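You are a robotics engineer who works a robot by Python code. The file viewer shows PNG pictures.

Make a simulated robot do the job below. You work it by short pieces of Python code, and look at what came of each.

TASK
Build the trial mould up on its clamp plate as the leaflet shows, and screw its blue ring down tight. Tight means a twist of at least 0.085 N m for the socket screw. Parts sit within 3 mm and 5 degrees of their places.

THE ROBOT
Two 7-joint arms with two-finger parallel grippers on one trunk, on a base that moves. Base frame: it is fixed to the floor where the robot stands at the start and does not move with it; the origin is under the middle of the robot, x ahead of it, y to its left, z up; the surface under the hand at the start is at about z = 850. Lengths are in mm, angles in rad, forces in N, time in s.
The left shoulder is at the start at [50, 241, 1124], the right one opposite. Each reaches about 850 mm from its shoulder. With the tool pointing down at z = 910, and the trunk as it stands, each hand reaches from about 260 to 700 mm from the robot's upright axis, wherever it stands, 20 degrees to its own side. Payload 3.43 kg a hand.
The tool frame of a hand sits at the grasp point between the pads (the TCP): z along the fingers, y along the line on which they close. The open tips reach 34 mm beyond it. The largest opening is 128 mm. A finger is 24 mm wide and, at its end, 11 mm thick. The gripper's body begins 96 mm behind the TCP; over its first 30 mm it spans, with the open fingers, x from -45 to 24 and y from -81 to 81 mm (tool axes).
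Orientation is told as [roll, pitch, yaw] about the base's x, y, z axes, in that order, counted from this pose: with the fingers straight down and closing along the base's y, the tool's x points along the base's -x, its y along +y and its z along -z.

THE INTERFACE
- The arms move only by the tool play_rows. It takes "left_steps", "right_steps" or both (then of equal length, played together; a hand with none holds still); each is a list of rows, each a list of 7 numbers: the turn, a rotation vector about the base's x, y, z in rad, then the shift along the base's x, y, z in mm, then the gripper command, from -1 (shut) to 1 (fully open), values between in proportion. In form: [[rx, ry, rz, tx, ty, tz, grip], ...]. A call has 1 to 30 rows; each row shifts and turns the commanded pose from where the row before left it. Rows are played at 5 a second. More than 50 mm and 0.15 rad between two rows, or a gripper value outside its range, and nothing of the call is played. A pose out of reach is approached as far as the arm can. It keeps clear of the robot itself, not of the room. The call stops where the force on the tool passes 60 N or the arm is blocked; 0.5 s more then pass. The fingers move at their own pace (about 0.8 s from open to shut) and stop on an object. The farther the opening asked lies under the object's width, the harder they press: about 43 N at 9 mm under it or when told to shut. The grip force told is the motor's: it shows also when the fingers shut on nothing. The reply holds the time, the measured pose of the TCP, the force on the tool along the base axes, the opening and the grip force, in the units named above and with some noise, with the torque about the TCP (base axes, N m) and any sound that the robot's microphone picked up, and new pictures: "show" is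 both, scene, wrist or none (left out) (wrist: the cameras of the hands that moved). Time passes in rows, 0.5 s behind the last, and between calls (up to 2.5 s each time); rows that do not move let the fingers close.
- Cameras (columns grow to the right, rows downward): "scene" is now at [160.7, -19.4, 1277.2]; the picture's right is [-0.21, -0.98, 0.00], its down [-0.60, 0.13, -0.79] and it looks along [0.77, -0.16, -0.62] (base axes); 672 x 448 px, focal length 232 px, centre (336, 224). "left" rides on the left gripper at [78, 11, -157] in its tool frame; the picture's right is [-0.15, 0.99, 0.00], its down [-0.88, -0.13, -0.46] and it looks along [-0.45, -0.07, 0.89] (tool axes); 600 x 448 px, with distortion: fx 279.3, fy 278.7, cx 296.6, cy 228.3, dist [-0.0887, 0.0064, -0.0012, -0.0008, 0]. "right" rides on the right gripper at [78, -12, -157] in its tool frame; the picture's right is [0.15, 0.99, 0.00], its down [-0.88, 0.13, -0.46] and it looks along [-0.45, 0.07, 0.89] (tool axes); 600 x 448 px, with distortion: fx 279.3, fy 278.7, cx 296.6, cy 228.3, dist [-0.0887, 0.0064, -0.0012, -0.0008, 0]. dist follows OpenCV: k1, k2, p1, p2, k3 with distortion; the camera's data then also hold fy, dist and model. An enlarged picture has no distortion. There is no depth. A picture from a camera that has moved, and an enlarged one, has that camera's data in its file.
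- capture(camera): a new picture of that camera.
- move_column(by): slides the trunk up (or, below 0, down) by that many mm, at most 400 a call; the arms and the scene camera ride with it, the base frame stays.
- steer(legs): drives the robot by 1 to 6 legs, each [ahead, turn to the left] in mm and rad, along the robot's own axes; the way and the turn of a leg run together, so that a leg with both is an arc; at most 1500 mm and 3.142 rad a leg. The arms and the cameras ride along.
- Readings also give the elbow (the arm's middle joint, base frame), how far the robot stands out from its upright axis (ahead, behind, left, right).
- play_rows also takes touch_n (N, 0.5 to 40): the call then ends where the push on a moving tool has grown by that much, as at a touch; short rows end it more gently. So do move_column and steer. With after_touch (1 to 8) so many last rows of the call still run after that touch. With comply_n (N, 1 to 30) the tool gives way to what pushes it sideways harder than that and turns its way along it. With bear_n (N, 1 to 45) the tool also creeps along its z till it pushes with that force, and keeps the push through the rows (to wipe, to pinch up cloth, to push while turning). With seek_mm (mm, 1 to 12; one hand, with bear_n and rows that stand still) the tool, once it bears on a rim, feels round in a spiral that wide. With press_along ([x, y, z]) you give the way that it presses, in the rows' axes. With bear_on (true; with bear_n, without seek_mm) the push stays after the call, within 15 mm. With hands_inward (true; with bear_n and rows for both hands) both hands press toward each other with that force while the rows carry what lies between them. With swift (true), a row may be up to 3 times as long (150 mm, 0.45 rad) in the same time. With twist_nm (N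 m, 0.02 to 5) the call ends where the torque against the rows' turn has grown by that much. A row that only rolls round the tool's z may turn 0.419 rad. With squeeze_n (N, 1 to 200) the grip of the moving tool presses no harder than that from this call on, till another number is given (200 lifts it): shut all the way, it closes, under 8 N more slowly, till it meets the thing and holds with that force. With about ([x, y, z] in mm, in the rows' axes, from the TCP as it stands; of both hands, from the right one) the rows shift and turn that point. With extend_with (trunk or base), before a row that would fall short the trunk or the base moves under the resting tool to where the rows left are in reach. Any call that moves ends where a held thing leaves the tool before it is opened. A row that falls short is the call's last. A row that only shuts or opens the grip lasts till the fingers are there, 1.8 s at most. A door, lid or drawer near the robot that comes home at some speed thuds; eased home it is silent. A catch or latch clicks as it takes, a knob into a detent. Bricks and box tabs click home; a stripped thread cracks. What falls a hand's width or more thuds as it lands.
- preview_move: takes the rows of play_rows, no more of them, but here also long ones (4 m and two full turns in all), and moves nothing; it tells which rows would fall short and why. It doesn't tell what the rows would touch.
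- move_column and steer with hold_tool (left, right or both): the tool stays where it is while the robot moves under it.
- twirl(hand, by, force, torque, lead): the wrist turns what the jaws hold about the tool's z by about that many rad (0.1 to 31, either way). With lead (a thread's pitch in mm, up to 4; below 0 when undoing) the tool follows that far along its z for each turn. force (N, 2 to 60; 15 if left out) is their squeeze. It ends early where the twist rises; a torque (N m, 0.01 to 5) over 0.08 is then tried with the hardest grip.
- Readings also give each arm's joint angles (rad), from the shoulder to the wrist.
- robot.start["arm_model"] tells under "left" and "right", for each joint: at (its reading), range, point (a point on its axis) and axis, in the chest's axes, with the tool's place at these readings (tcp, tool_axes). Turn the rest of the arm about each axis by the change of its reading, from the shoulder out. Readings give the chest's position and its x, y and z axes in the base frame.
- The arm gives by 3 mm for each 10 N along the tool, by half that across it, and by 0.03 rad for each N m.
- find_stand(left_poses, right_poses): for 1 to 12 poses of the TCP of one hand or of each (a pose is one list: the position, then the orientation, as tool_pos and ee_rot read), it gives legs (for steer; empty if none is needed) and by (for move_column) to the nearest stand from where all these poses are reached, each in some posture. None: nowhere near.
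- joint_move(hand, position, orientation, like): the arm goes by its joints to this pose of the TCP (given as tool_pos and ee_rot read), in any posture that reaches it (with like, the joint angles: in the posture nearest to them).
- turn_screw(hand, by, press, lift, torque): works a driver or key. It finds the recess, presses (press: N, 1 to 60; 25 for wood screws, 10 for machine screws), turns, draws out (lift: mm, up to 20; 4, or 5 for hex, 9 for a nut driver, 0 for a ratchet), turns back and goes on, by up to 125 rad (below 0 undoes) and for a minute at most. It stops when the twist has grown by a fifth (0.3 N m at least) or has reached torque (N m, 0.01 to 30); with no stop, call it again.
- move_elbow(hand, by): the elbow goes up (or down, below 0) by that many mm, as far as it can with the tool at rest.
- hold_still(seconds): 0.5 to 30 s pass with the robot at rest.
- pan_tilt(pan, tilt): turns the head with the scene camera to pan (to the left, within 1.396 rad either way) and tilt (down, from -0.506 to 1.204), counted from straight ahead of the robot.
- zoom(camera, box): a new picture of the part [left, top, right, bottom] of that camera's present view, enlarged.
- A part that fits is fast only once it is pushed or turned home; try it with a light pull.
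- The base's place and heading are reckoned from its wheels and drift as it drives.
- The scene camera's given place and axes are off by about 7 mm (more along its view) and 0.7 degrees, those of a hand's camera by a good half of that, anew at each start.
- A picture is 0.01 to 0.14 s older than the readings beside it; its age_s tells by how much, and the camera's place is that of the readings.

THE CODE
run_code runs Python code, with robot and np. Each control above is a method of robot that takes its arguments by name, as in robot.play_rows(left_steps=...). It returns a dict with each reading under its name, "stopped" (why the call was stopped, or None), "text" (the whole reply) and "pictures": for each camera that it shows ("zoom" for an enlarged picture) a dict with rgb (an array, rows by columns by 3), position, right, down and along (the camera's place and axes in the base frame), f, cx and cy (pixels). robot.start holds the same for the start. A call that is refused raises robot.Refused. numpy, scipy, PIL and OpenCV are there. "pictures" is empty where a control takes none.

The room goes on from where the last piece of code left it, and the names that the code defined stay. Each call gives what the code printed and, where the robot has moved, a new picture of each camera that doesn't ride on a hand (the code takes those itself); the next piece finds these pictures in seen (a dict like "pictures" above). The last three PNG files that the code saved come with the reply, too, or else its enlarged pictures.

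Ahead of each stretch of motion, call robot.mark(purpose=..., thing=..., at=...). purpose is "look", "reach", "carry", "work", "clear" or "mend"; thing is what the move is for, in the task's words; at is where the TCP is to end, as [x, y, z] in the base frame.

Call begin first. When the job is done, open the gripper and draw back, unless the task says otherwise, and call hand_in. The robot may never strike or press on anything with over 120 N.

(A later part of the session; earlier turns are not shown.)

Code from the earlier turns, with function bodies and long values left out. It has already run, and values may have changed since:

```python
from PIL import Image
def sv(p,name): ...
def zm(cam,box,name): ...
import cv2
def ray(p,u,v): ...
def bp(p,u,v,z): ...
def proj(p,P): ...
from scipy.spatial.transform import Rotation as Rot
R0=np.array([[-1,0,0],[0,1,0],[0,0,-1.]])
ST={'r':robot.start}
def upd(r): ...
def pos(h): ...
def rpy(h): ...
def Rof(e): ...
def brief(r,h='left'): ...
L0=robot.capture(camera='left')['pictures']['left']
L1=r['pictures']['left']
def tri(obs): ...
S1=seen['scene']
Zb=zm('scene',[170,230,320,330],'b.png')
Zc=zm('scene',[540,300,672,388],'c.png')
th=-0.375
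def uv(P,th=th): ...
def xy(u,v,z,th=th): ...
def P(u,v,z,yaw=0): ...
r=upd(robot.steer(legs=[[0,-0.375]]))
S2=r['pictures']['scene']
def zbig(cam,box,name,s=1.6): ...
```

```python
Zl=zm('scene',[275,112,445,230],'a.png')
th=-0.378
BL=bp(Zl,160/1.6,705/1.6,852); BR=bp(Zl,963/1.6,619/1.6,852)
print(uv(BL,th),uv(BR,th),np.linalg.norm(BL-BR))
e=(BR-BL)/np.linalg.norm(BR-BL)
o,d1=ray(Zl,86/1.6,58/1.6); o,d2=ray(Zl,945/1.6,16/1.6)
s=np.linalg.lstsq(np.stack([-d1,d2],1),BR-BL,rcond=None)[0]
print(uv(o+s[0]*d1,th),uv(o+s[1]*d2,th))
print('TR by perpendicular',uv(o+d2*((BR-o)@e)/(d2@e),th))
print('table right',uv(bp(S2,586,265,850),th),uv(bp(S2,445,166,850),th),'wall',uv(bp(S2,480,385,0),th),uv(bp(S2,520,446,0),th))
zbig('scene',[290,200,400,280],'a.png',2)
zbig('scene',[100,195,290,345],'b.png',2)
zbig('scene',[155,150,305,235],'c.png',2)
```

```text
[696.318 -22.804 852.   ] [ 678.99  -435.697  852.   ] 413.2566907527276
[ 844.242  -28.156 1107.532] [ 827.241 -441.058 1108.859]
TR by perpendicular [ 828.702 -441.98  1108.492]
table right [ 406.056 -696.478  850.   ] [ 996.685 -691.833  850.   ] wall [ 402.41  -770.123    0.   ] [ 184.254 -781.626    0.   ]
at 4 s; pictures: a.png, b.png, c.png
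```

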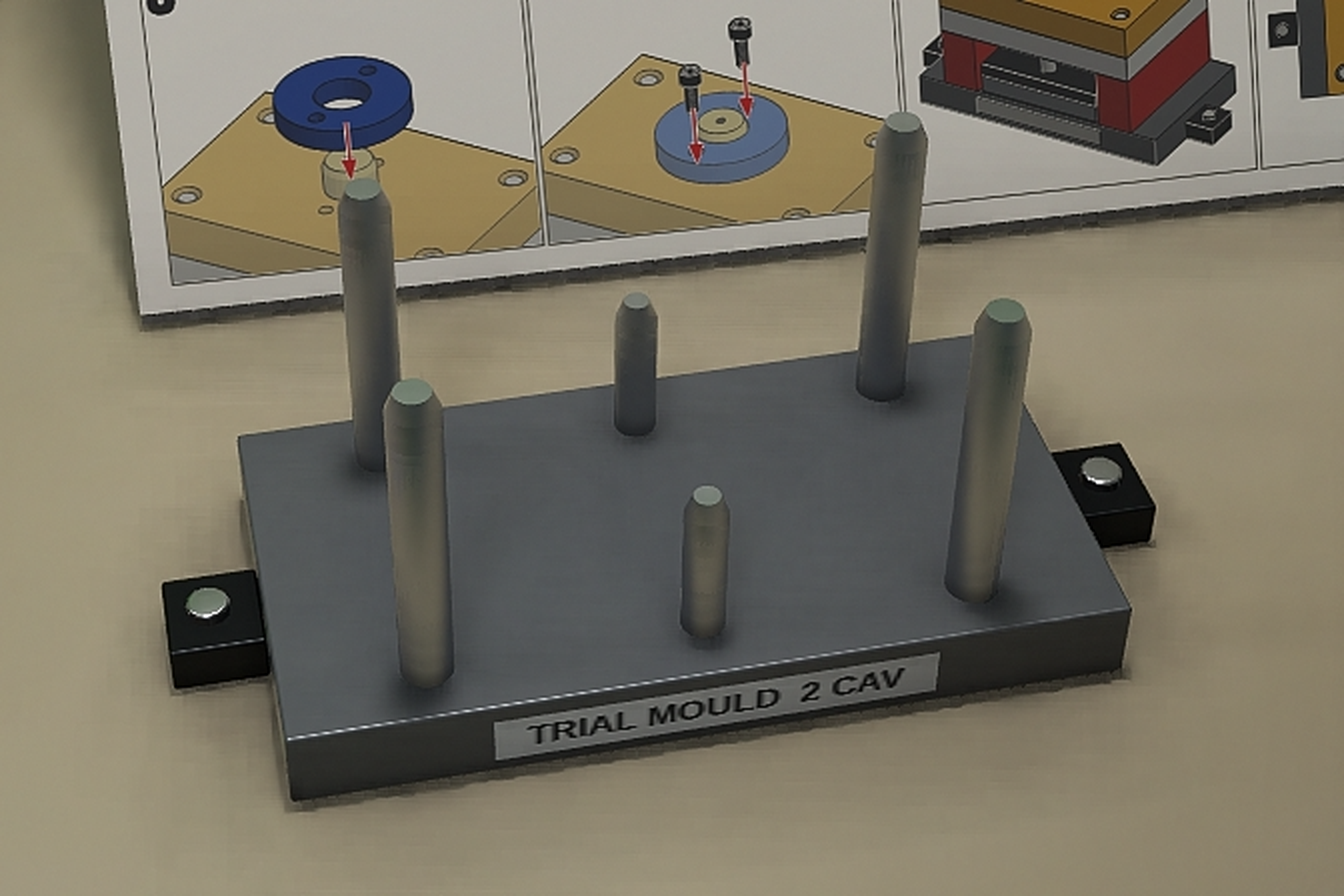

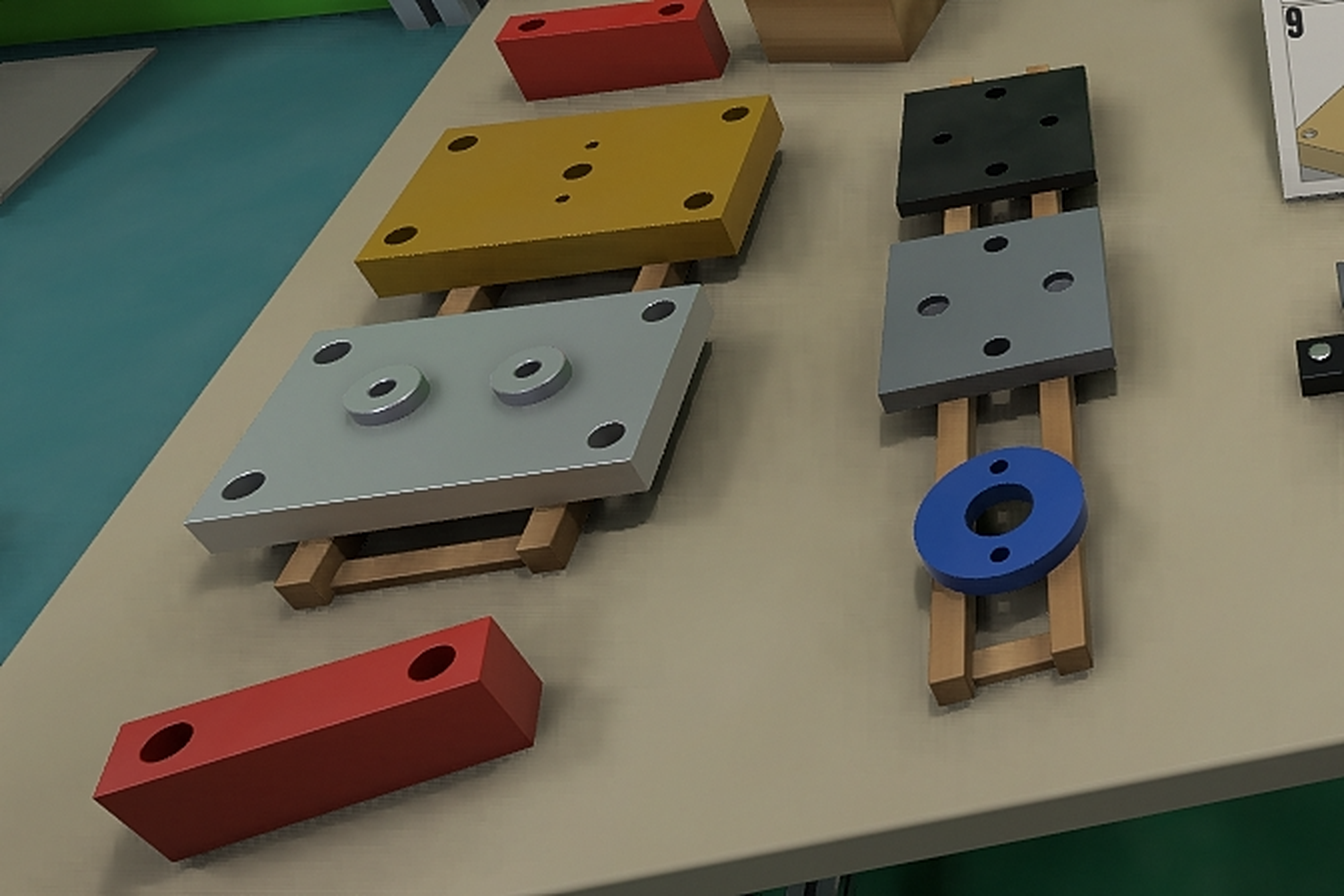

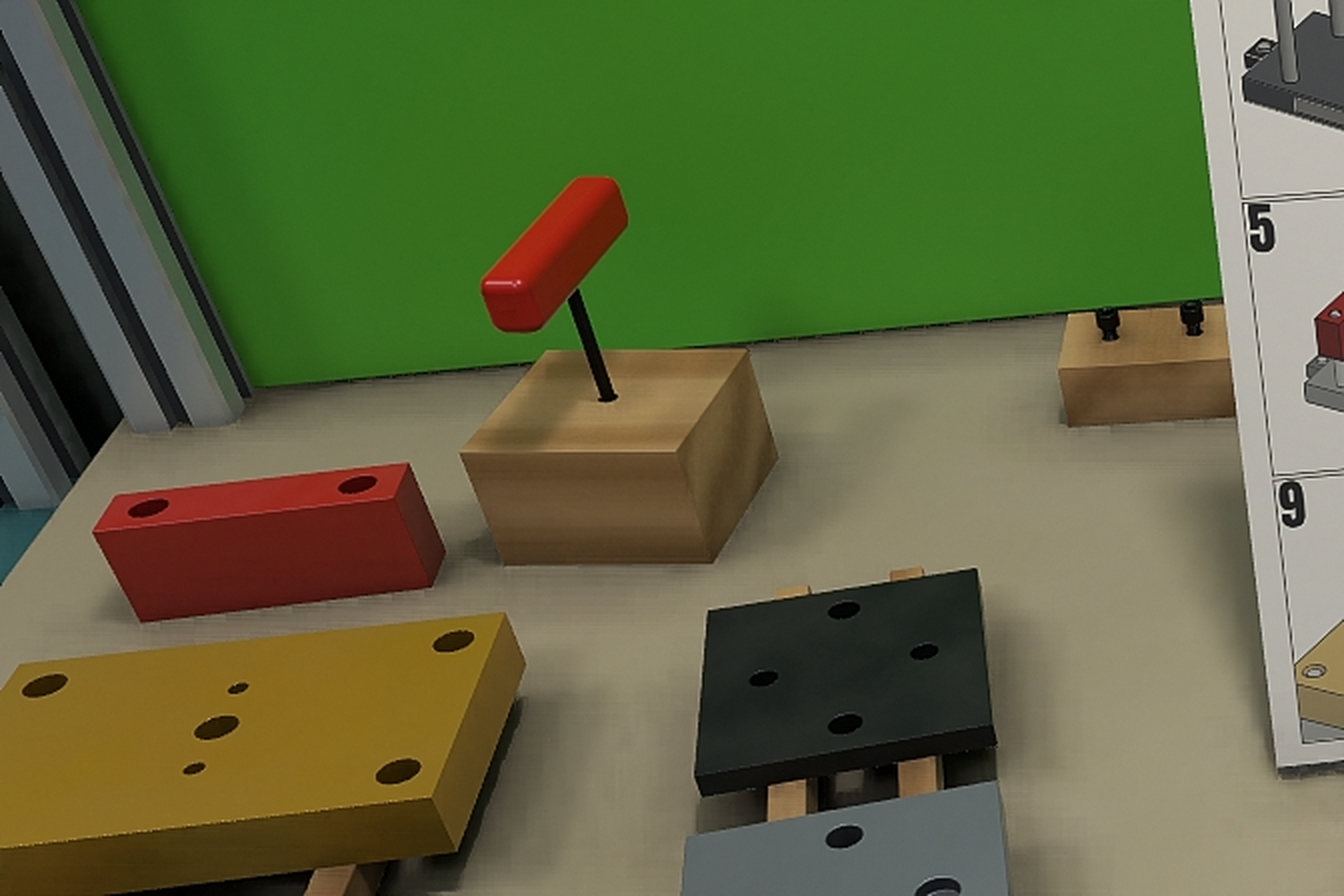

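```python
from scipy.optimize import least_squares
AM=robot.start['arm_model']
def fk(h,q):
    m=AM[h]; R=np.eye(3); t=np.zeros(3); pts=[]
    for i in range(7):
        p=np.array(m['point'][i]); a=np.array(m['axis'][i]); a=a/np.linalg.norm(a)
        pts.append(R@p+t)
        Ri=cv2.Rodrigues(a*(q[i]-m['at'][i]))[0]
        t=R@(p-Ri@p)+t; R=R@Ri
    return R@np.array(m['tcp'])+t, R@np.array(m['tool_axes']).T, pts
def chest(r=None):
    r=r or ST['r']; return np.array(r['chest position']),np.array(r['chest axes']).T
c,C=chest(); p,R,pts=fk('left',ST['r']['left_joint angles']); print(c+C@p,pos('left'),c+C@pts[3],ST['r']['left_elbow'])
def Rz(a): return Rot.from_euler('z',a).as_matrix()
def ik(h,p,R,q0,w=0.02):
    m=AM[h]; lo=np.array(m['range'])[:,0]+0.03; hi=np.array(m['range'])[:,1]-0.03
    q0=np.clip(q0,lo+1e-3,hi-1e-3)
    def f(q):
        a,B,_=fk(h,q); return np.r_[(a-p)/10,Rot.from_matrix(B@R.T).as_rotvec()*20,w*(q-q0)]
    s=least_squares(f,q0,bounds=(lo,hi),max_nfev=60); return s.x,np.linalg.norm(s.fun[:6])*10
tg=dict(ej=(638,107,900,0),mould=(570,-128,905,0),mouldhi=(570,-128,1090,0),mould90=(570,-128,960,-1.57),pin=(968,-120,950,-0.2),bush=(968,-45,915,-.2),scr=(968,25,914,-.2),key=(915,205,975,-0.2),red2=(885,325,900,-1.57),cav=(745,303,900,-1.57),core=(606,302,900,-1.57),red1=(475,297,900,-1.4),ring=(512,95,900,0))
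for (u0,v0,hd,dz) in [(200,-50,-0.7,60),(200,0,-0.8,60),(190,20,-1.0,60),(210,-80,-0.6,60)]:
    print('stand',u0,v0,hd,dz); q=np.array(ST['r']['left_joint angles'])
    Cc=Rz(hd); cc=np.array([u0,v0,1124+dz])
    print(' shoulder',cc+Cc@[50,241,0])
    for n,(u,v,z,yaw) in tg.items():
        q,e=ik('left',Cc.T@(np.array([u,v,z])-cc),Cc.T@Rz(yaw)@R0,q)
        print('  ',n,round(e,1),q.round(2),(cc+Cc@fk('left',q)[2][3]).round())
```

```text
[ 394.547  164.266 1144.542] [ 393.2  165.8 1144.3] [ 324.672  421.665 1240.887] [325.8, 423.7, 1240.1]
stand 200 -50 -0.7 60
 shoulder [ 393.499  102.116 1184.   ]
   ej 0.0 [ 2.03  1.96 -2.14  2.43 -1.79  1.61 -1.92] [ 517.  382. 1129.]
   mould 0.0 [ 1.91  0.8  -2.11  2.27 -1.57  1.2  -1.03] [ 696.  122. 1251.]
   mouldhi 0.0 [ 2.25  0.84 -1.81  2.16 -1.05  1.56 -1.18] [ 668.  156. 1318.]
   mould90 0.0 [ 1.87  0.87 -1.85  2.28 -1.46  1.41 -2.63] [ 696.  141. 1242.]
   pin 3.0 [ 1.6   0.39 -2.01  0.13 -1.14  1.53 -2.91] [ 683.  -10. 1185.]
   bush 0.0 [ 1.66  0.72 -2.04  0.61 -1.19  1.39 -2.8 ] [ 704.   91. 1196.]
   scr 0.0 [ 1.71  0.91 -2.07  0.77 -1.23  1.37 -2.84] [ 700.  150. 1203.]
   key 0.0 [ 1.97  1.46 -1.94  1.16 -1.54  1.61 -2.94] [ 631.  302. 1198.]
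   red2 0.0 [-0.9   2.3  -0.85  1.1  -2.79 -0.95 -2.18] [ 672.  184. 1295.]
   cav 0.0 [-0.52  2.47 -1.1   1.81 -2.75 -0.56 -2.4 ] [ 621.  180. 1381.]
   core 0.0 [-0.17  2.53 -1.41  2.26 -2.82 -0.26 -2.62] [ 553.  223. 1421.]
   red1 14.8 [ 0.12  2.54 -1.89  2.48 -2.7  -0.1  -2.97] [ 491.  272. 1426.]
   ring 77.6 [-0.5   2.54 -0.73  2.48 -2.83 -0.17 -0.52] [ 615.  161. 1394.]
stand 200 0 -0.8 60
 shoulder [ 407.718  132.039 1184.   ]
   ej 0.0 [ 2.03  1.95 -2.15  2.48 -1.79  1.6  -1.77] [ 560.  397. 1131.]
   mould 0.0 [ 1.89  0.78 -2.09  2.21 -1.56  1.21 -0.97] [ 711.  115. 1248.]
   mouldhi 0.0 [ 2.22  0.82 -1.8   2.1  -1.07  1.57 -1.11] [ 688.  148. 1316.]
   mould90 0.0 [ 1.86  0.85 -1.85  2.22 -1.45  1.41 -2.57] [ 713.  132. 1241.]
   pin 2.0 [ 1.6   0.44 -1.98  0.13 -1.17  1.54 -2.86] [ 691.    5. 1185.]
   bush 0.0 [ 1.67  0.8  -2.02  0.68 -1.23  1.39 -2.71] [ 718.  115. 1198.]
   scr 0.0 [ 1.73  1.   -2.04  0.86 -1.28  1.37 -2.73] [ 715.  178. 1203.]
   key 0.0 [ 1.93  1.57 -1.84  1.28 -1.6   1.66 -2.83] [ 644.  334. 1186.]
   red2 0.0 [-0.75  2.29 -0.95  1.26 -2.83 -0.86 -2.14] [ 680.  201. 1317.]
   cav 0.0 [-0.42  2.48 -1.16  1.93 -2.81 -0.48 -2.32] [ 626.  202. 1393.]
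   core 2.6 [-0.1   2.54 -1.49  2.37 -2.83 -0.17 -2.58] [ 564.  249. 1426.]
   red1 33.7 [ 0.17  2.54 -2.02  2.48 -2.71 -0.18 -2.97] [ 511.  301. 1424.]
   ring 85.9 [-0.56  2.54 -0.63  2.48 -2.83 -0.16 -0.34] [ 642.  158. 1386.]
stand 190 20 -1.0 60
 shoulder [ 419.81   108.139 1184.   ]
   ej 7.9 [ 0.65  2.22 -1.25  2.48 -1.57  0.9  -1.79] [ 585.  331. 1324.]
   mould 0.0 [ 1.    1.07 -1.1   2.31 -1.8   1.71 -0.98] [ 719.  130. 1103.]
   mouldhi 0.0 [ 1.61  1.01 -1.08  2.19 -1.22  1.98 -0.88] [ 730.   94. 1201.]
   mould90 0.0 [ 1.34  1.1  -1.27  2.32 -1.58  1.71 -2.51] [ 729.  124. 1154.]
   pin 0.0 [ 1.49  0.9  -1.33  0.61 -1.74  1.63 -2.64] [ 726.   58. 1172.]
   bush 0.0 [ 1.36  1.15 -1.33  0.87 -1.67  1.55 -2.63] [ 728.  136. 1158.]
   scr 0.0 [ 1.31  1.33 -1.33  0.99 -1.61  1.52 -2.68] [ 718.  192. 1165.]
   key 0.0 [ 1.35  1.85 -1.35  1.33 -1.51  1.59 -2.86] [ 640.  327. 1203.]
   red2 0.0 [-0.47  2.15 -1.29  1.27 -2.83 -0.85 -2.19] [ 687.  191. 1319.]
   cav 0.0 [-0.2   2.39 -1.5   1.92 -2.8  -0.48 -2.4 ] [ 634.  193. 1393.]
   core 0.0 [ 0.09  2.54 -1.84  2.35 -2.78 -0.2  -2.72] [ 568.  234. 1426.]
   red1 30.8 [ 0.25  2.54 -2.24  2.48 -2.68 -0.13 -2.97] [ 540.  273. 1419.]
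   ring 87.7 [-0.49  2.54 -0.85  2.48 -2.83 -0.23 -0.31] [ 648.  103. 1395.]
stand 210 -80 -0.6 60
 shoulder [ 387.346   90.674 1184.   ]
   ej 0.0 [ 2.03  1.88 -2.16  2.41 -1.77  1.58 -1.97] [ 503.  376. 1139.]
   mould 0.0 [ 1.93  0.74 -2.13  2.29 -1.57  1.17 -1.06] [ 687.  122. 1259.]
   mouldhi 0.0 [ 2.26  0.8  -1.81  2.18 -1.03  1.53 -1.23] [ 654.  161. 1327.]
   mould90 0.0 [ 1.77  0.84 -1.74  2.3  -1.48  1.47 -2.66] [ 690.  146. 1225.]
   pin 4.1 [ 1.6   0.31 -1.91  0.13 -1.24  1.54 -2.93] [ 679.  -15. 1185.]
   bush 0.0 [ 1.61  0.63 -1.93  0.56 -1.27  1.43 -2.84] [ 698.   82. 1188.]
   scr 0.0 [ 1.65  0.82 -1.94  0.72 -1.29  1.4  -2.88] [ 694.  140. 1194.]
   key 2.6 [ 1.71  1.36 -1.66  1.12 -1.57  1.62 -2.97] [ 625.  290. 1194.]
   red2 0.0 [-1.02  2.36 -0.79  1.02 -2.71 -1.   -2.22] [ 671.  173. 1282.]
   cav 0.0 [-0.63  2.52 -1.01  1.76 -2.68 -0.6  -2.46] [ 622.  165. 1373.]
   core 0.0 [-0.27  2.54 -1.3   2.22 -2.75 -0.3  -2.7 ] [ 554.  210. 1417.]
   red1 8.8 [ 0.07  2.54 -1.78  2.48 -2.71 -0.07 -2.97] [ 478.  262. 1427.]
   ring 74.7 [-0.49  2.54 -0.73  2.48 -2.83 -0.16 -0.62] [ 600.  173. 1395.]
at 4 s; pictures: none, as the robot has not moved
```

```python
L2=robot.capture(camera='left')['pictures']['left']; 
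Image.fromarray(L2['rgb']).resize((1200,896),Image.LANCZOS).save('a.png')
Image.fromarray(L0['rgb'][:150,100:400]).resize((1200,600),Image.LANCZOS).save('b.png')
zbig('right',[300,0,600,224],'c.png',2)
for z in (700,750,800,850,870):
    print(z,[bp(L1,u/2,v/2,z).round()[:2] for u,v in [(315,50),(305,112),(250,140),(345,25),(380,3),(460,3),(478,70)]])
```

```text
700 [array([73., 70.]), array([123.,  44.]), array([135., -20.]), array([ 59., 104.]), array([ 49., 141.]), array([ 62., 213.]), array([118., 217.])]
750 [array([86., 90.]), array([131.,  66.]), array([143.,   8.]), array([ 73., 121.]), array([ 64., 155.]), array([ 76., 221.]), array([127., 225.])]
800 [array([ 99., 110.]), array([140.,  89.]), array([150.,  35.]), array([ 87., 139.]), array([ 78., 169.]), array([ 90., 229.]), array([136., 233.])]
850 [array([112., 131.]), array([149., 111.]), array([158.,  63.]), array([101., 156.]), array([ 93., 184.]), array([103., 238.]), array([145., 241.])]
870 [array([117., 139.]), array([152., 120.]), array([161.,  74.]), array([107., 163.]), array([ 99., 189.]), array([109., 241.]), array([149., 244.])]
at 4 s; pictures: a.png, b.png, c.png
```

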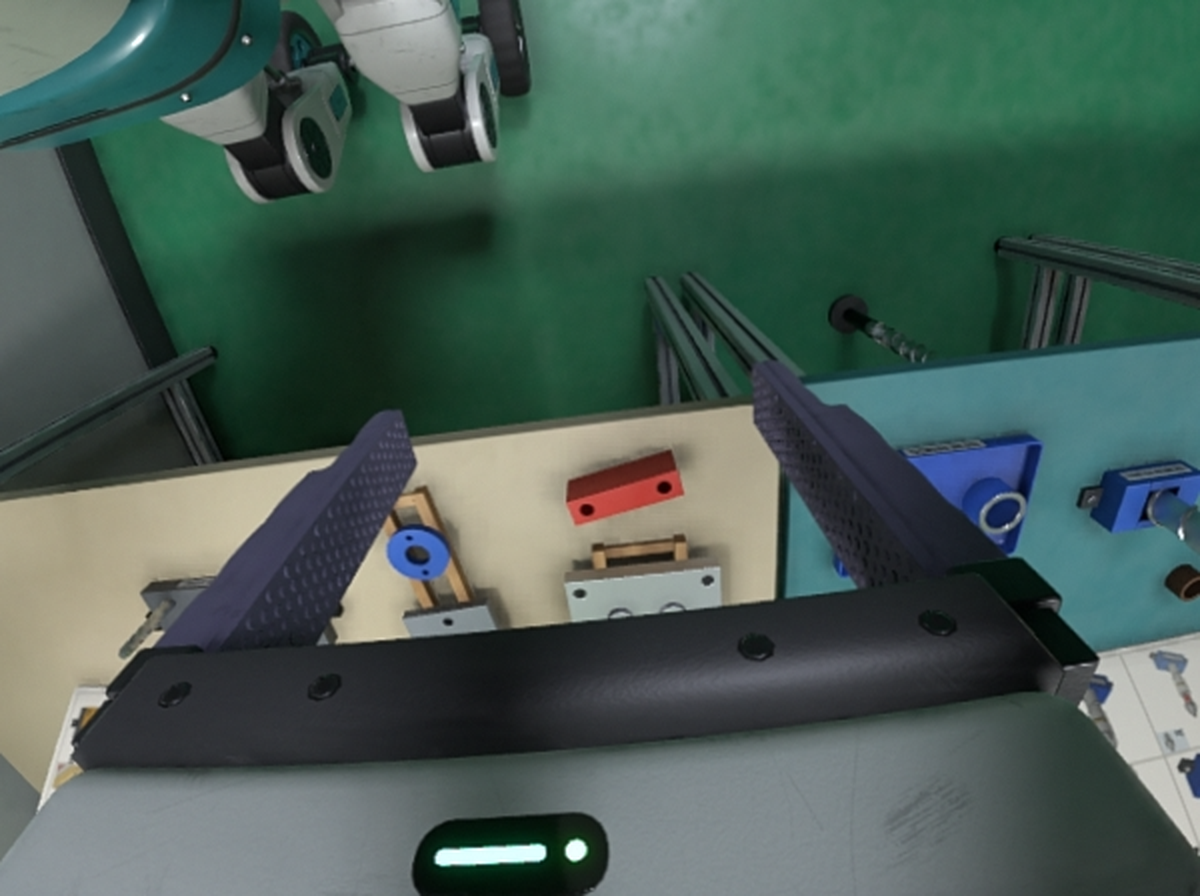

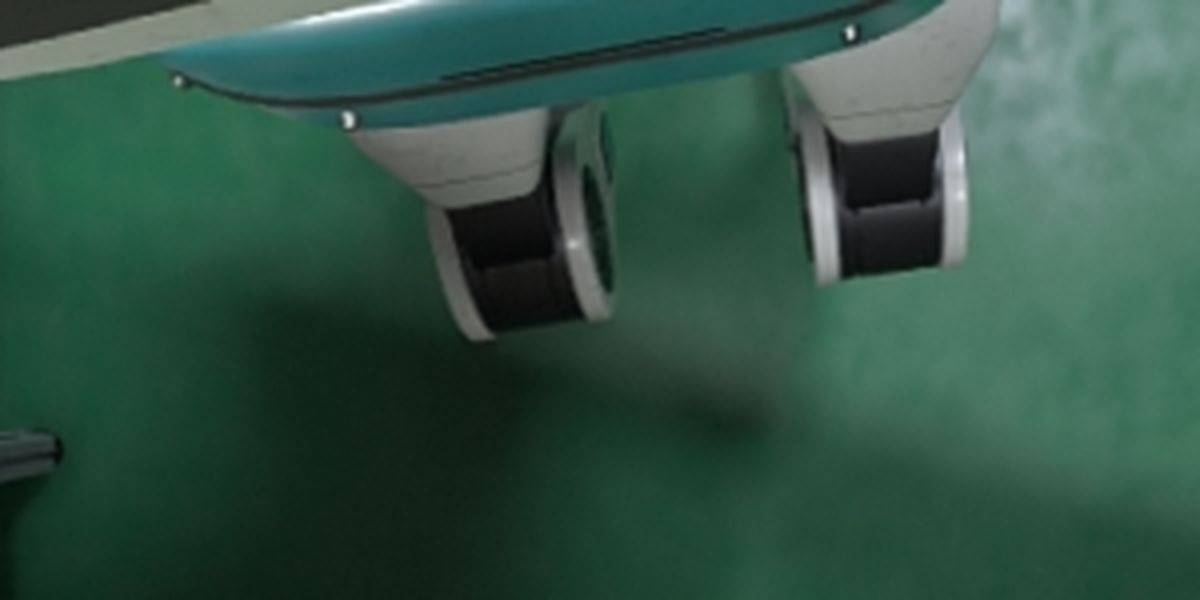

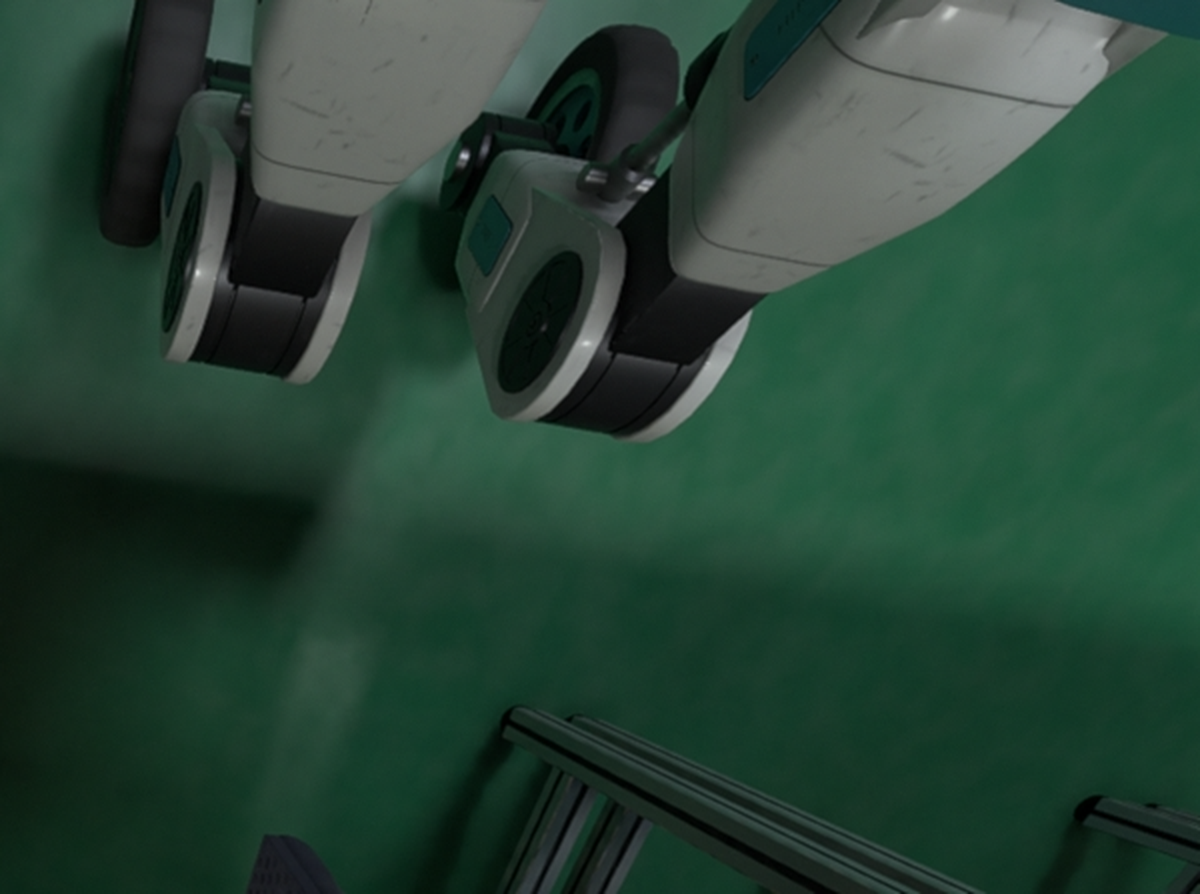

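```python
print([uv(bp(L2,u/2,v/2,850),th).round() for u,v in [(100,488),(500,430),(740,404)]])
robot.mark(purpose='reach',thing='stand at the mould table',at=list(xy(590,118,1145,th)))
r=upd(robot.steer(legs=[[197,-0.4]])); print(r['text'])
print(uv(np.array(r['robot x, y, heading']),th))
robot.mark(purpose='look',thing='clamp plate and mould parts',at=list(pos('left')))
r=upd(robot.pan_tilt(pan=0.6,tilt=0.9)); S3=r['pictures']['scene']; print({k:v for k,v in S3.items() if k!='rgb'})
L3=robot.capture(camera='left')['pictures']['left']; Image.fromarray(L3['rgb']).resize((1200,896),Image.LANCZOS).save('a.png')
```

```text
[array([ 419., -224.,  850.]), array([418., 197., 850.]), array([424., 410., 850.])]
t: 5.8
left_tool_pos: [592.7, -112.2, 1143.4]
left_ee_rot: [-0.002, -0.002, -0.786]
left_wrist_force: [-0.2, 0.6, 1.2]
left_ft_torque: [0.01, -0.02, 0.0]
left_grip_width: 127.9
left_finger_force: 0.1
left_joint angles: [2.491, 1.133, -1.721, 1.991, -0.899, 2.012, -2.154]
left_elbow: [631.0, 150.0, 1241.6]
right_tool_pos: [206.8, -548.6, 999.7]
right_ee_rot: [-0.001, 0.0, -0.789]
right_wrist_force: [-0.2, 0.5, 0.7]
right_ft_torque: [0.04, -0.02, 0.02]
right_grip_width: 128.1
right_finger_force: 0.1
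right_joint angles: [-0.271, 2.272, 0.438, 2.197, 2.182, -1.257, 0.78]
right_elbow: [-80.1, -530.9, 1315.2]
trunk travel left (down, up): [-295.0, 106.0]
robot x, y, heading: [163.2, -112.9, -0.789]
stands out: [387.0, 280.0, 578.0, 546.0]
chest position: [166.7, -109.3, 1124.2]
chest axes: [[0.7061, -0.7081, 0.0001], [0.7081, 0.7061, 0.0], [-0.0001, 0.0001, 1.0]]
head pan, tilt: [-0.211, 0.663]
[193.346 -44.699  -0.789]
{'position': array([ 295.2, -175.4, 1255.8]), 'right': array([-0.186, -0.983,  0.   ]), 'down': array([-0.769,  0.145, -0.622]), 'along': array([ 0.611, -0.116, -0.783]), 'f': 231.8, 'cx': 336.0, 'cy': 224.0, 'age_s': 0.017}
at 7 s; pictures: scene, a.png
```

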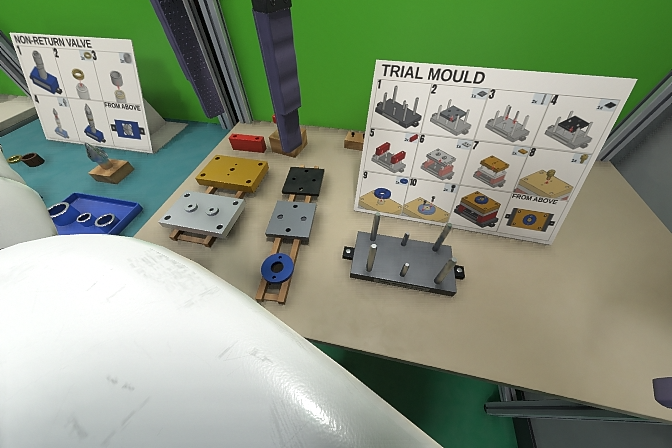

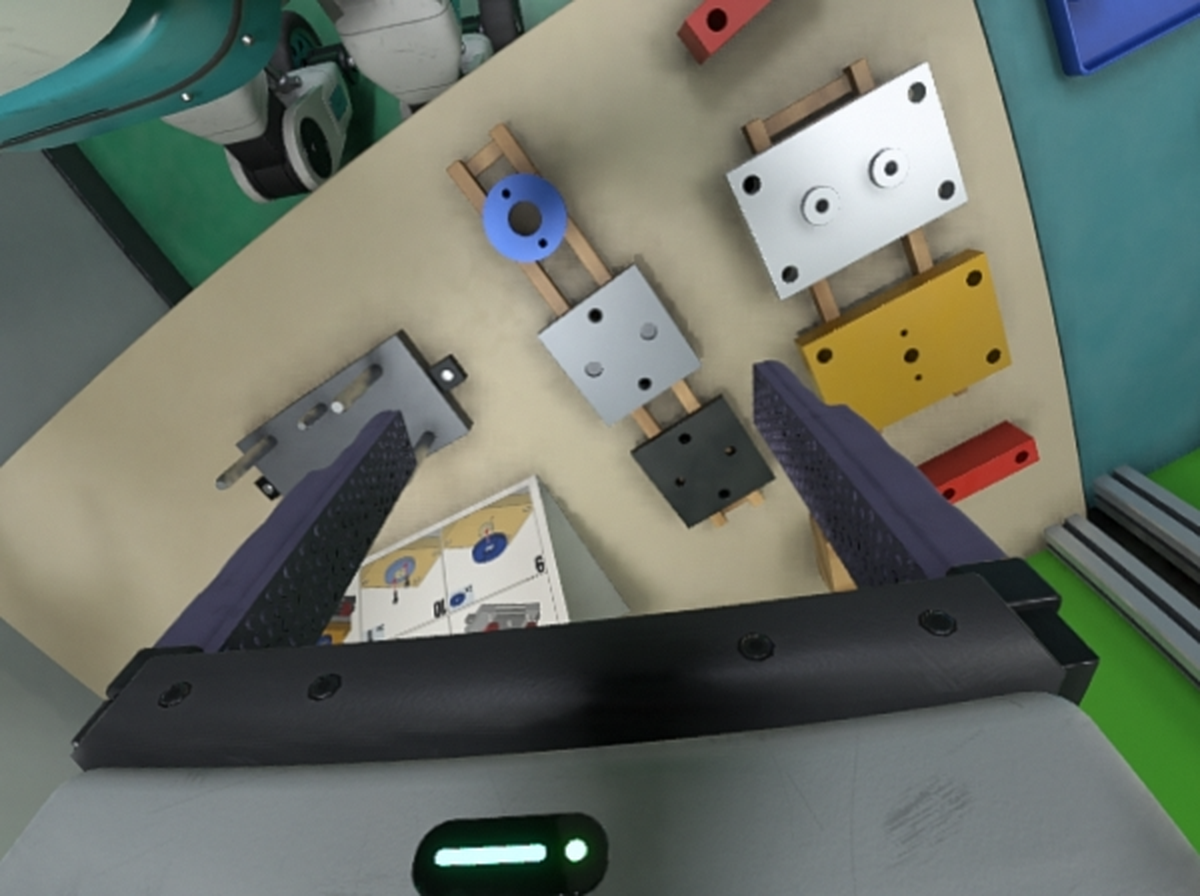

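```python
rs=[robot.capture(camera='left') for i in range(6)]
print(rs[0].keys()); print(rs[0]['text'])
for r in rs:
    p=r['pictures']['left']; print(p['position'],p['along'],p['right'],p['age_s'],r.get('t'),r.get('left_tool_pos'))
np.set_printoptions(precision=5)
for i in range(3):
    r=robot.zoom(camera='left',box=[255,130,365,212]); p=r['pictures']['zoom']; print(r['text'],{k:v for k,v in p.items() if k!='rgb'},p['rgb'].shape)
sv(p,'a.png')
for i in range(3):
    r=robot.zoom(camera='scene',box=[335,205,475,300]); p=r['pictures']['zoom']; print(r['text'],{k:v for k,v in p.items() if k!='rgb'},p['rgb'].shape)
sv(p,'b.png')
np.set_printoptions(precision=3)
```

```text
dict_keys(['stopped', 'text', 'taken', 'pictures'])
taken
[ 546.4  -50.9 1301.6] [ 0.271 -0.366 -0.89 ] [ 0.802  0.597 -0.001] 0.046 None None
[ 546.4  -50.9 1301.6] [ 0.271 -0.366 -0.89 ] [ 0.802  0.597 -0.001] 0.046 None None
[ 546.4  -50.9 1301.6] [ 0.271 -0.366 -0.89 ] [ 0.802  0.597 -0.001] 0.046 None None
[ 546.4  -50.9 1301.6] [ 0.271 -0.366 -0.89 ] [ 0.802  0.597 -0.001] 0.046 None None
[ 546.4  -50.9 1301.6] [ 0.271 -0.366 -0.89 ] [ 0.802  0.597 -0.001] 0.046 None None
[ 546.4  -50.9 1301.6] [ 0.271 -0.366 -0.89 ] [ 0.802  0.597 -0.001] 0.046 None None
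5.34 times; it has an f, cx and cy of its own {'position': array([ 546.4,  -50.9, 1301.6]), 'right': array([ 0.8024,  0.5967, -0.0009]), 'down': array([ 0.5316, -0.7141,  0.4554]), 'along': array([ 0.2711, -0.366 , -0.8903]), 'f': 1490.1, 'cx': 226.4, 'cy': 534.0, 'age_s': 0.046} (447, 600, 3)
5.34 times; it has an f, cx and cy of its own {'position': array([ 546.4,  -50.9, 1301.6]), 'right': array([ 0.8024,  0.5967, -0.0009]), 'down': array([ 0.5316, -0.7141,  0.4554]), 'along': array([ 0.2711, -0.366 , -0.8903]), 'f': 1490.1, 'cx': 226.4, 'cy': 534.0, 'age_s': 0.046} (447, 600, 3)
5.34 times; it has an f, cx and cy of its own {'position': array([ 546.4,  -50.9, 1301.6]), 'right': array([ 0.8024,  0.5967, -0.0009]), 'down': array([ 0.5316, -0.7141,  0.4554]), 'along': array([ 0.2711, -0.366 , -0.8903]), 'f': 1490.1, 'cx': 226.4, 'cy': 534.0, 'age_s': 0.046} (447, 600, 3)
4.71 times; it has an f, cx and cy of its own {'position': array([ 295.2, -175.4, 1255.8]), 'right': array([-0.1856, -0.9826,  0.    ]), 'down': array([-0.7694,  0.1454, -0.622 ]), 'along': array([ 0.6112, -0.1155, -0.783 ]), 'f': 1092.9, 'cx': 10.6, 'cy': 89.6, 'age_s': 0.017} (448, 672, 3)
4.71 times; it has an f, cx and cy of its own {'position': array([ 295.2, -175.4, 1255.8]), 'right': array([-0.1856, -0.9826,  0.    ]), 'down': array([-0.7694,  0.1454, -0.622 ]), 'along': array([ 0.6112, -0.1155, -0.783 ]), 'f': 1092.9, 'cx': 10.6, 'cy': 89.6, 'age_s': 0.017} (448, 672, 3)
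4.71 times; it has an f, cx and cy of its own {'position': array([ 295.2, -175.4, 1255.8]), 'right': array([-0.1856, -0.9826,  0.    ]), 'down': array([-0.7694,  0.1454, -0.622 ]), 'along': array([ 0.6112, -0.1155, -0.783 ]), 'f': 1092.9, 'cx': 10.6, 'cy': 89.6, 'age_s': 0.017} (448, 672, 3)
at 7 s; pictures: a.png, b.png
```

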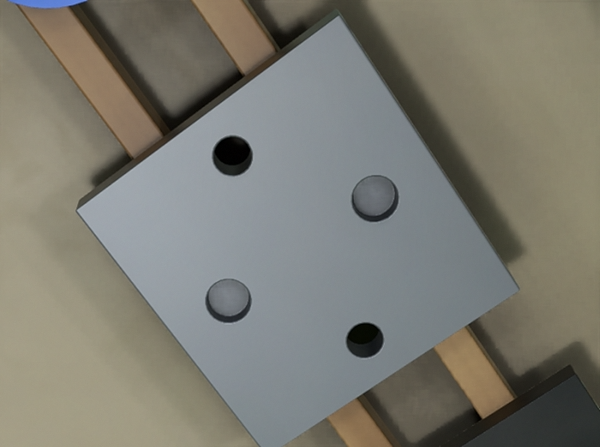

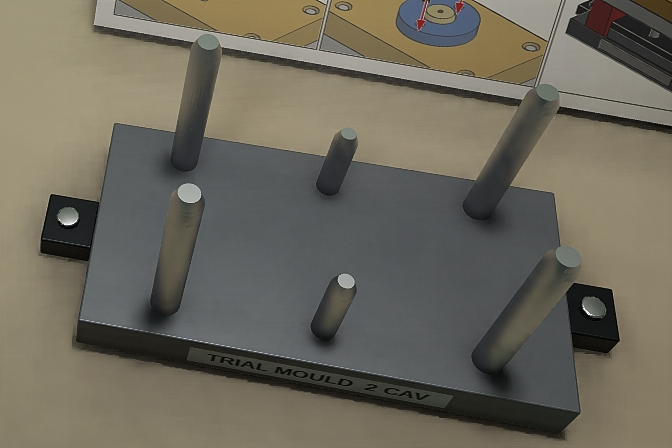

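```python
import time
TH=-0.378; RW=Rz(TH)   # base = RW @ W
def toW(p):
    q=dict(p)
    for k in ('position','right','down','along'): q[k]=RW.T@np.array(p[k],float)
    M=np.stack([q['right'],q['down'],q['along']],1); U,_,Vt=np.linalg.svd(M); q['R0']=U@Vt; q['p0']=q['position'].copy()
    return q
CAL={'left':np.zeros(6),'scene':np.zeros(6),'right':np.zeros(6)}
def cor(p,cal=None):
    c=CAL[p['cam']] if cal is None else cal
    R=p['R0']@cv2.Rodrigues(np.array(c[3:],float))[0]; q=dict(p)
    q['position']=p['p0']+p['R0']@c[:3]; q['right'],q['down'],q['along']=R.T; return q
def wpos(h='left'): return RW.T@pos(h)
def wR(h='left'): return RW.T@Rof(rpy(h))
def wyaw(h='left'): return (rpy(h)[2]-TH+np.pi)%(2*np.pi)-np.pi
def tag(p,cam):
    q=toW(p); q['cam']=cam; q['t']=ST['r']['t']; q['tcp']=wpos(); q['Rt']=wR(); q['w']=ST['r']['left_grip_width']; return cor(q)
FULL={}
def full(cam):
    k=(cam,ST['r']['t'])
    if k not in FULL: FULL[k]=tag(robot.capture(camera=cam)['pictures'][cam],cam)
    return cor(FULL[k])
def zbox(cam,u,v,mag=6):
    Wd=672 if cam=='scene' else 600; w=Wd/mag; h=448/mag
    l=np.clip(u-w/2,0,Wd-w); t=np.clip(v-h/2,0,448-h)
    return tag(robot.zoom(camera=cam,box=[int(round(l)),int(round(t)),int(round(l+w)),int(round(t+h))])['pictures']['zoom'],cam)
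def look(cam,P,mag=6):
    u,v=proj(full(cam),np.array(P,float))[0]; return zbox(cam,u,v,mag)
from scipy.ndimage import map_coordinates, gaussian_filter1d
def samp(p,P):
    px=proj(p,P.reshape(-1,3)); im=p['rgb'].astype(float)
    return np.stack([map_coordinates(im[...,k],[px[:,1]-.5,px[:,0]-.5],order=1,mode='nearest') for k in range(3)],-1).reshape(P.shape[:-1]+(3,))
def rect(p,c,half,n=240):
    s=(np.arange(n)+.5-n/2)*2*half/n
    P=np.stack(np.broadcast_arrays(c[0]-s[:,None],c[1]-s[None,:],c[2]),-1).astype(float)
    return np.ascontiguousarray(samp(p,P).astype(np.uint8))
def circ(p,c,r,search=6,dr=0.12,sec=None):
    """fit a horizontal circle near c with radius about r; returns centre, radius, inlier share"""
    c=np.array(c,float); half=r*(1+dr)+search+2; px=0.1 if half<20 else 0.2; n=int(2*half/px)//2*2; half=n*px/2
    im=cv2.GaussianBlur(np.sqrt(rect(p,c,half,n).astype(np.float32)+5),(0,0),0.22/px)
    gx=cv2.Sobel(im,cv2.CV_32F,1,0); gy=cv2.Sobel(im,cv2.CV_32F,0,1)
    an=np.linspace(0,2*np.pi,72,endpoint=False) if sec is None else np.linspace(sec[0],sec[1],60)
    m=int(search/px); best=(-1,)
    G=[np.sqrt(np.minimum(np.linalg.norm(gx*np.sin(a)+gy*np.cos(a),axis=2),6)) for a in an]
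    for rr in np.arange(r*(1-dr),r*(1+dr)+1e-6,px):
        S=np.zeros((2*m+1,2*m+1))
        for a,g in zip(an,G):
            i=int(round(n/2-rr*np.cos(a)/px)); j=int(round(n/2-rr*np.sin(a)/px)); S+=g[i-m:i+m+1,j-m:j+m+1]
        k=np.unravel_index(S.argmax(),S.shape)
        if S[k]>best[0]: best=(S[k],rr,k)
    _,rr,k=best; c=c+[-(k[0]-m+.5)*px,-(k[1]-m+.5)*px,0]
    for it in range(2):
        ds=np.arange(-.8,.81,.04); D=np.stack([np.cos(an),np.sin(an),0*an],1)
        I=np.sqrt(samp(p,c+D[:,None,:]*(rr+ds)[None,:,None])+5)
        g=np.linalg.norm(gaussian_filter1d(I,3,axis=1,order=1),axis=2)*np.exp(-ds**2/1.0)
        E=c+D*(rr+ds[g.argmax(1)])[:,None]
        s=least_squares(lambda x:np.r_[np.linalg.norm(E[:,:2]-x[:2],axis=1)-x[2]] if dr>0 else np.linalg.norm(E[:,:2]-x[:2],axis=1)-r,[c[0],c[1],rr],loss='cauchy',f_scale=.08)
        c[:2]=s.x[:2]; rr=s.x[2]
    return c,rr,float(np.mean(abs(s.fun)<.15))
def tile(p,c,r,label='',half=None,n=240,gain=1):
    half=half or max(r*2,8); im=np.clip(rect(p,c,half,n).astype(float)*gain,0,255).astype(np.uint8)
    for a in np.linspace(0,2*np.pi,24,endpoint=False):
        cv2.circle(im,(int(n/2+r*np.cos(a)*n/2/half),int(n/2+r*np.sin(a)*n/2/half)),1,(255,0,255),-1)
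    cv2.putText(im,label,(3,14),0,.45,(0,255,0),1); return im
def sheet(ts,name,cols=5):
    ts=list(ts); cols=min(cols,len(ts))
    while len(ts)%cols: ts.append(np.zeros_like(ts[0]))
    Image.fromarray(np.vstack([np.hstack(ts[i:i+cols]) for i in range(0,len(ts),cols)])).save(name)
OBS=[]; TL=[]
def meas(cam,name,c,r,search=6,dr=.12,mag=6,p=None,keep=True,sec=None,gain=1):
    p=p or look(cam,c,mag); c2,r2,s=circ(p,c,r,search,dr,sec)
    if keep:
        OBS[:]=[o for o in OBS if not(o['n']==name and o['p']['cam']==cam and o['p']['t']==p['t'])]
        OBS.append(dict(n=name,p=p,px=proj(p,c2)[0],r=r2,c=c2,s=s))
    TL.append(tile(p,c2,r2,cam[0]+' '+name,gain=gain)); print(cam,name,c2.round(2),'r %.2f in %.2f'%(r2,s)); return c2
def show(name='a.png',cols=5):
    sheet(TL,name,cols); TL.clear()
fl=full('left'); fs=full('scene')
F={'ejN':(596,316,877,5.6),'ejF':(645,384,877,5.6),'ejL':(648,331,877,6.5),'ejR':(594,369,877,6.5),
   'reN':(685,439,873,5.6),'reF':(724,494,873,5.6),'reL':(730,451,873,4.6),'reR':(680,482,873,4.6),
   'riC':(525,218,877,10.7),'riN':(506,193,877,3.2),'riF':(543,243,877,3.2),
   'coNR':(752,184,884,6.7),'coFR':(790,273,884,6.7),'coNL':(917,91,884,6.7),'coFL':(946,189,884,6.7),
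   'caNR':(824,355,888,6.7),'caNL':(974,278,888,6.7),'caFL':(993,356,888,6.7),'caC':(911,355,888,6.5)}
t0=time.time(); PT={}
for n,(u,v,z,r) in F.items(): PT[n]=meas('left',n,bp(fl,u/2,v/2,z),r,3,.15)
for n,(u,v,z,r) in {'pNL':(338,408,960,3.8),'pNR':(221,485,960,3.8),'gN':(302,425,912,3)}.items(): PT[n]=meas('left',n,bp(fl,u/2,v/2,z),r,3,.2)
show('a.png',6); print(time.time()-t0)
```

```text
left ejN [609.87 104.52 877.  ] r 5.51 in 0.92
left ejF [677.46 109.62 877.  ] r 5.45 in 0.97
left ejL [641.5  133.01 877.  ] r 6.76 in 1.00
left ejR [645.49  81.24 877.  ] r 6.80 in 0.97
left reN [739.48 114.14 873.  ] r 5.45 in 0.89
left reF [807.  119.2 873. ] r 5.41 in 0.94
left reL [771.36 142.61 873.  ] r 4.64 in 0.68
left reR [775.32  90.67 873.  ] r 4.64 in 0.79
left riC [524.04  98.44 877.  ] r 12.23 in 0.99
left riN [503.18  96.79 877.  ] r 3.37 in 1.00
left riF [544.95  99.86 877.  ] r 3.34 in 1.00
left coNR [586.88 245.21 884.  ] r 6.50 in 0.93
left coFR [656.57 243.32 884.  ] r 6.50 in 1.00
left coNL [589.91 368.54 884.  ] r 6.68 in 0.93
left coFL [659.42 366.55 884.  ] r 6.58 in 0.92
left caNR [726.14 241.58 888.  ] r 6.24 in 1.00
left caNL [729.01 364.78 888.  ] r 6.24 in 1.00
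left caFL [798.28 362.81 888.  ] r 6.21 in 1.00
left caC [762.26 302.18 888.  ] r 6.13 in 1.00
left pNL [553.72 -64.15 960.  ] r 3.92 in 1.00
left pNR [ 551.8  -184.77  960.  ] r 3.88 in 0.92
left gN [ 554.06 -130.53  912.  ] r 3.01 in 1.00
24.152698516845703
at 7 s; pictures: a.png
```

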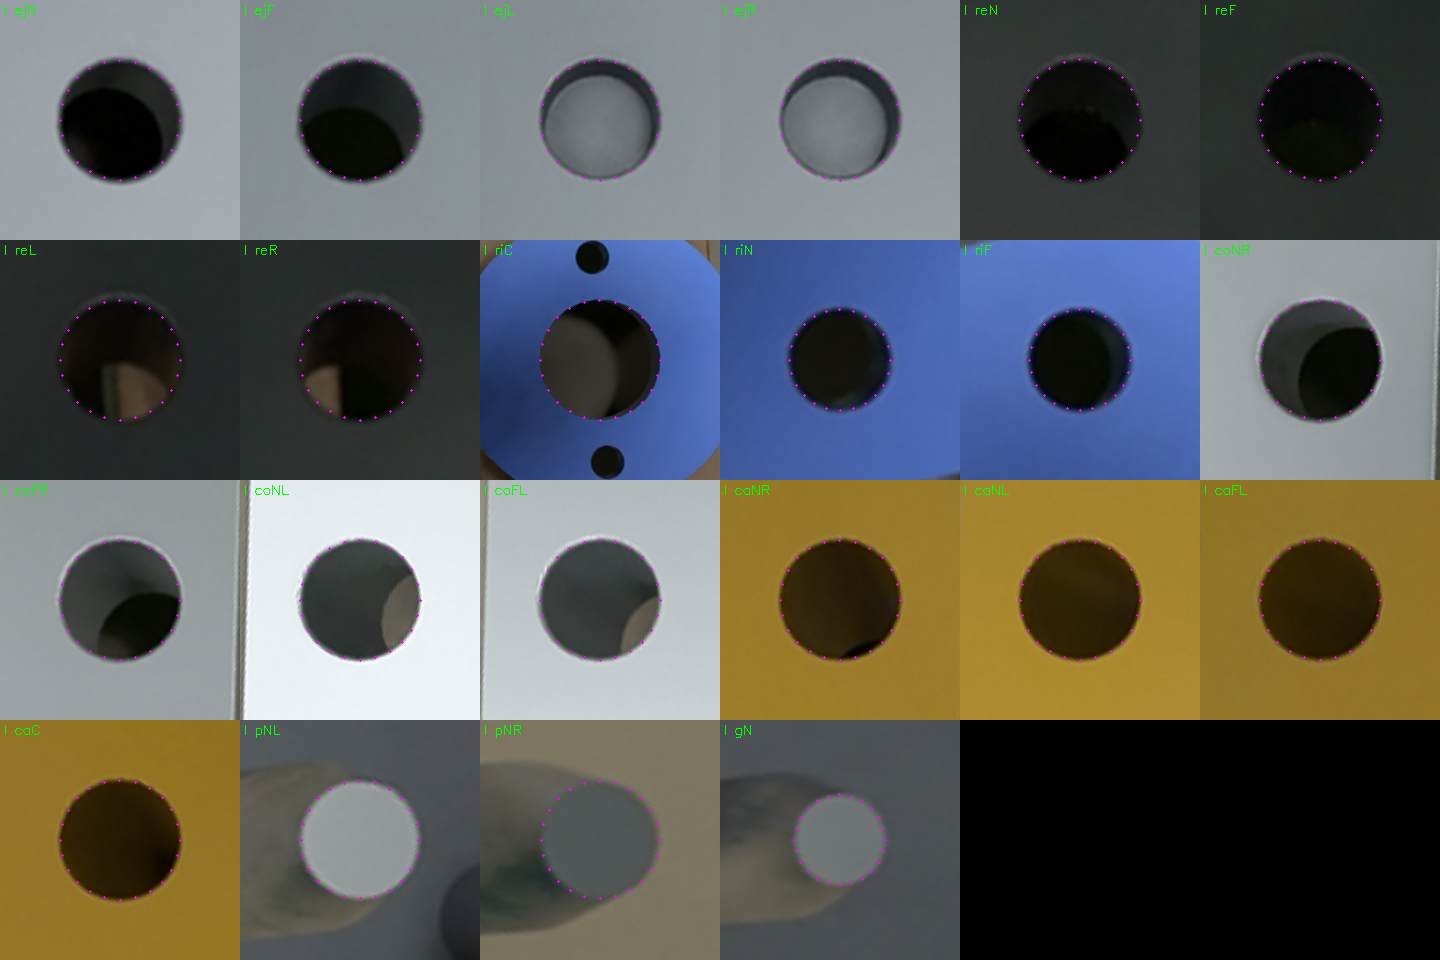

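```python
RAD={o['n']:o['r'] for o in OBS}
for n in ['ejN','ejF','ejL','ejR','reN','reF','riC','coNR','coFR','coNL','coFL','caNR','caNL','caFL','caC']:
    meas('scene',n,PT[n]+[-6,0,0],RAD[n],12,.08)
Zm=tag(p,'scene')
for n,(u,v,z,r) in {'pNL':(189,193,955,3.9),'pNR':(568,257,955,3.9),'pFL':(208,41,955,3.9),'pFR':(547,92,955,3.9),'gN':(346,281,912,3),'gF':(348,134,912,3)}.items():
    c=meas('scene',n,bp(Zm,u,v,z),r,2,.12); PT.setdefault(n,c); RAD[n]=r
show('a.png',6)
FT=[zbox('left',197,222),zbox('left',388,198)]
Image.fromarray(np.hstack([q['rgb'] for q in FT])).save('b.png')
for n in PT:
    ob=[(cor(o['p']),*o['px']) for o in OBS if o['n']==n]
    if len(ob)>1: print(n,*tri(ob))
```

```text
scene ejN [600.5  96.2 877. ] r 5.32 in 0.94
scene ejF [666.65 101.24 877.  ] r 5.27 in 0.88
scene ejL [631.37 123.85 877.  ] r 6.44 in 0.96
scene ejR [635.54  73.43 877.  ] r 6.46 in 0.94
scene reN [728.02 106.29 873.  ] r 5.20 in 0.93
scene reF [794.28 111.43 873.  ] r 5.14 in 0.78
scene riC [516.01  89.07 877.  ] r 11.86 in 0.94
scene coNR [576.54 232.09 884.  ] r 6.27 in 0.88
scene coFR [644.43 230.57 884.  ] r 6.27 in 0.88
scene coNL [588.8  357.54 884.  ] r 6.05 in 0.49
scene coFL [655.33 357.13 884.  ] r 5.85 in 0.38
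scene caNR [712.43 229.17 888.  ] r 6.01 in 0.79
scene caNL [723.07 355.53 888.  ] r 5.84 in 0.38
scene caFL [791.01 353.87 888.  ] r 5.88 in 0.39
scene caC [747.31 289.12 888.  ] r 5.41 in 0.54
scene pNL [542.36 -74.27 955.  ] r 3.86 in 1.00
scene pNR [ 541.31 -193.06  955.  ] r 3.85 in 0.92
scene pFL [609.17 -75.1  955.  ] r 3.84 in 0.90
scene pFR [ 608.32 -193.88  955.  ] r 3.85 in 0.81
scene gN [ 545.06 -134.72  912.  ] r 2.96 in 1.00
scene gF [ 610.82 -135.58  912.  ] r 2.93 in 0.88
ejN [612.915 102.816 859.602] [0.48, 0.48]
ejF [683.298 108.29  858.676] [0.85, 0.85]
ejL [646.216 132.385 858.277] [0.46, 0.46]
ejR [649.747  78.816 859.735] [0.76, 0.76]
reN [747.435 113.244 855.054] [1.14, 1.14]
reF [817.617 118.679 854.77 ] [1.44, 1.44]
riC [524.108  95.933 859.261] [0.25, 0.25]
coNR [590.511 249.747 861.535] [0.52, 0.52]
coFR [663.74  248.386 860.624] [0.14, 0.14]
coNL [593.603 371.25  874.112] [3.13, 3.13]
coFL [664.305 371.407 872.207] [1.6, 1.6]
caNR [736.968 246.976 864.428] [0.67, 0.67]
caNL [736.179 370.885 874.766] [0.93, 0.93]
caFL [807.798 369.588 874.032] [0.43, 0.43]
caC [775.488 311.564 863.403] [0.97, 0.97]
pNL [554.473 -76.287 938.987] [1.4, 1.4]
pNR [ 552.118 -200.905  941.503] [1.85, 1.85]
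gN [ 554.144 -138.814  898.839] [1.35, 1.35]
at 7 s; pictures: a.png, b.png
```

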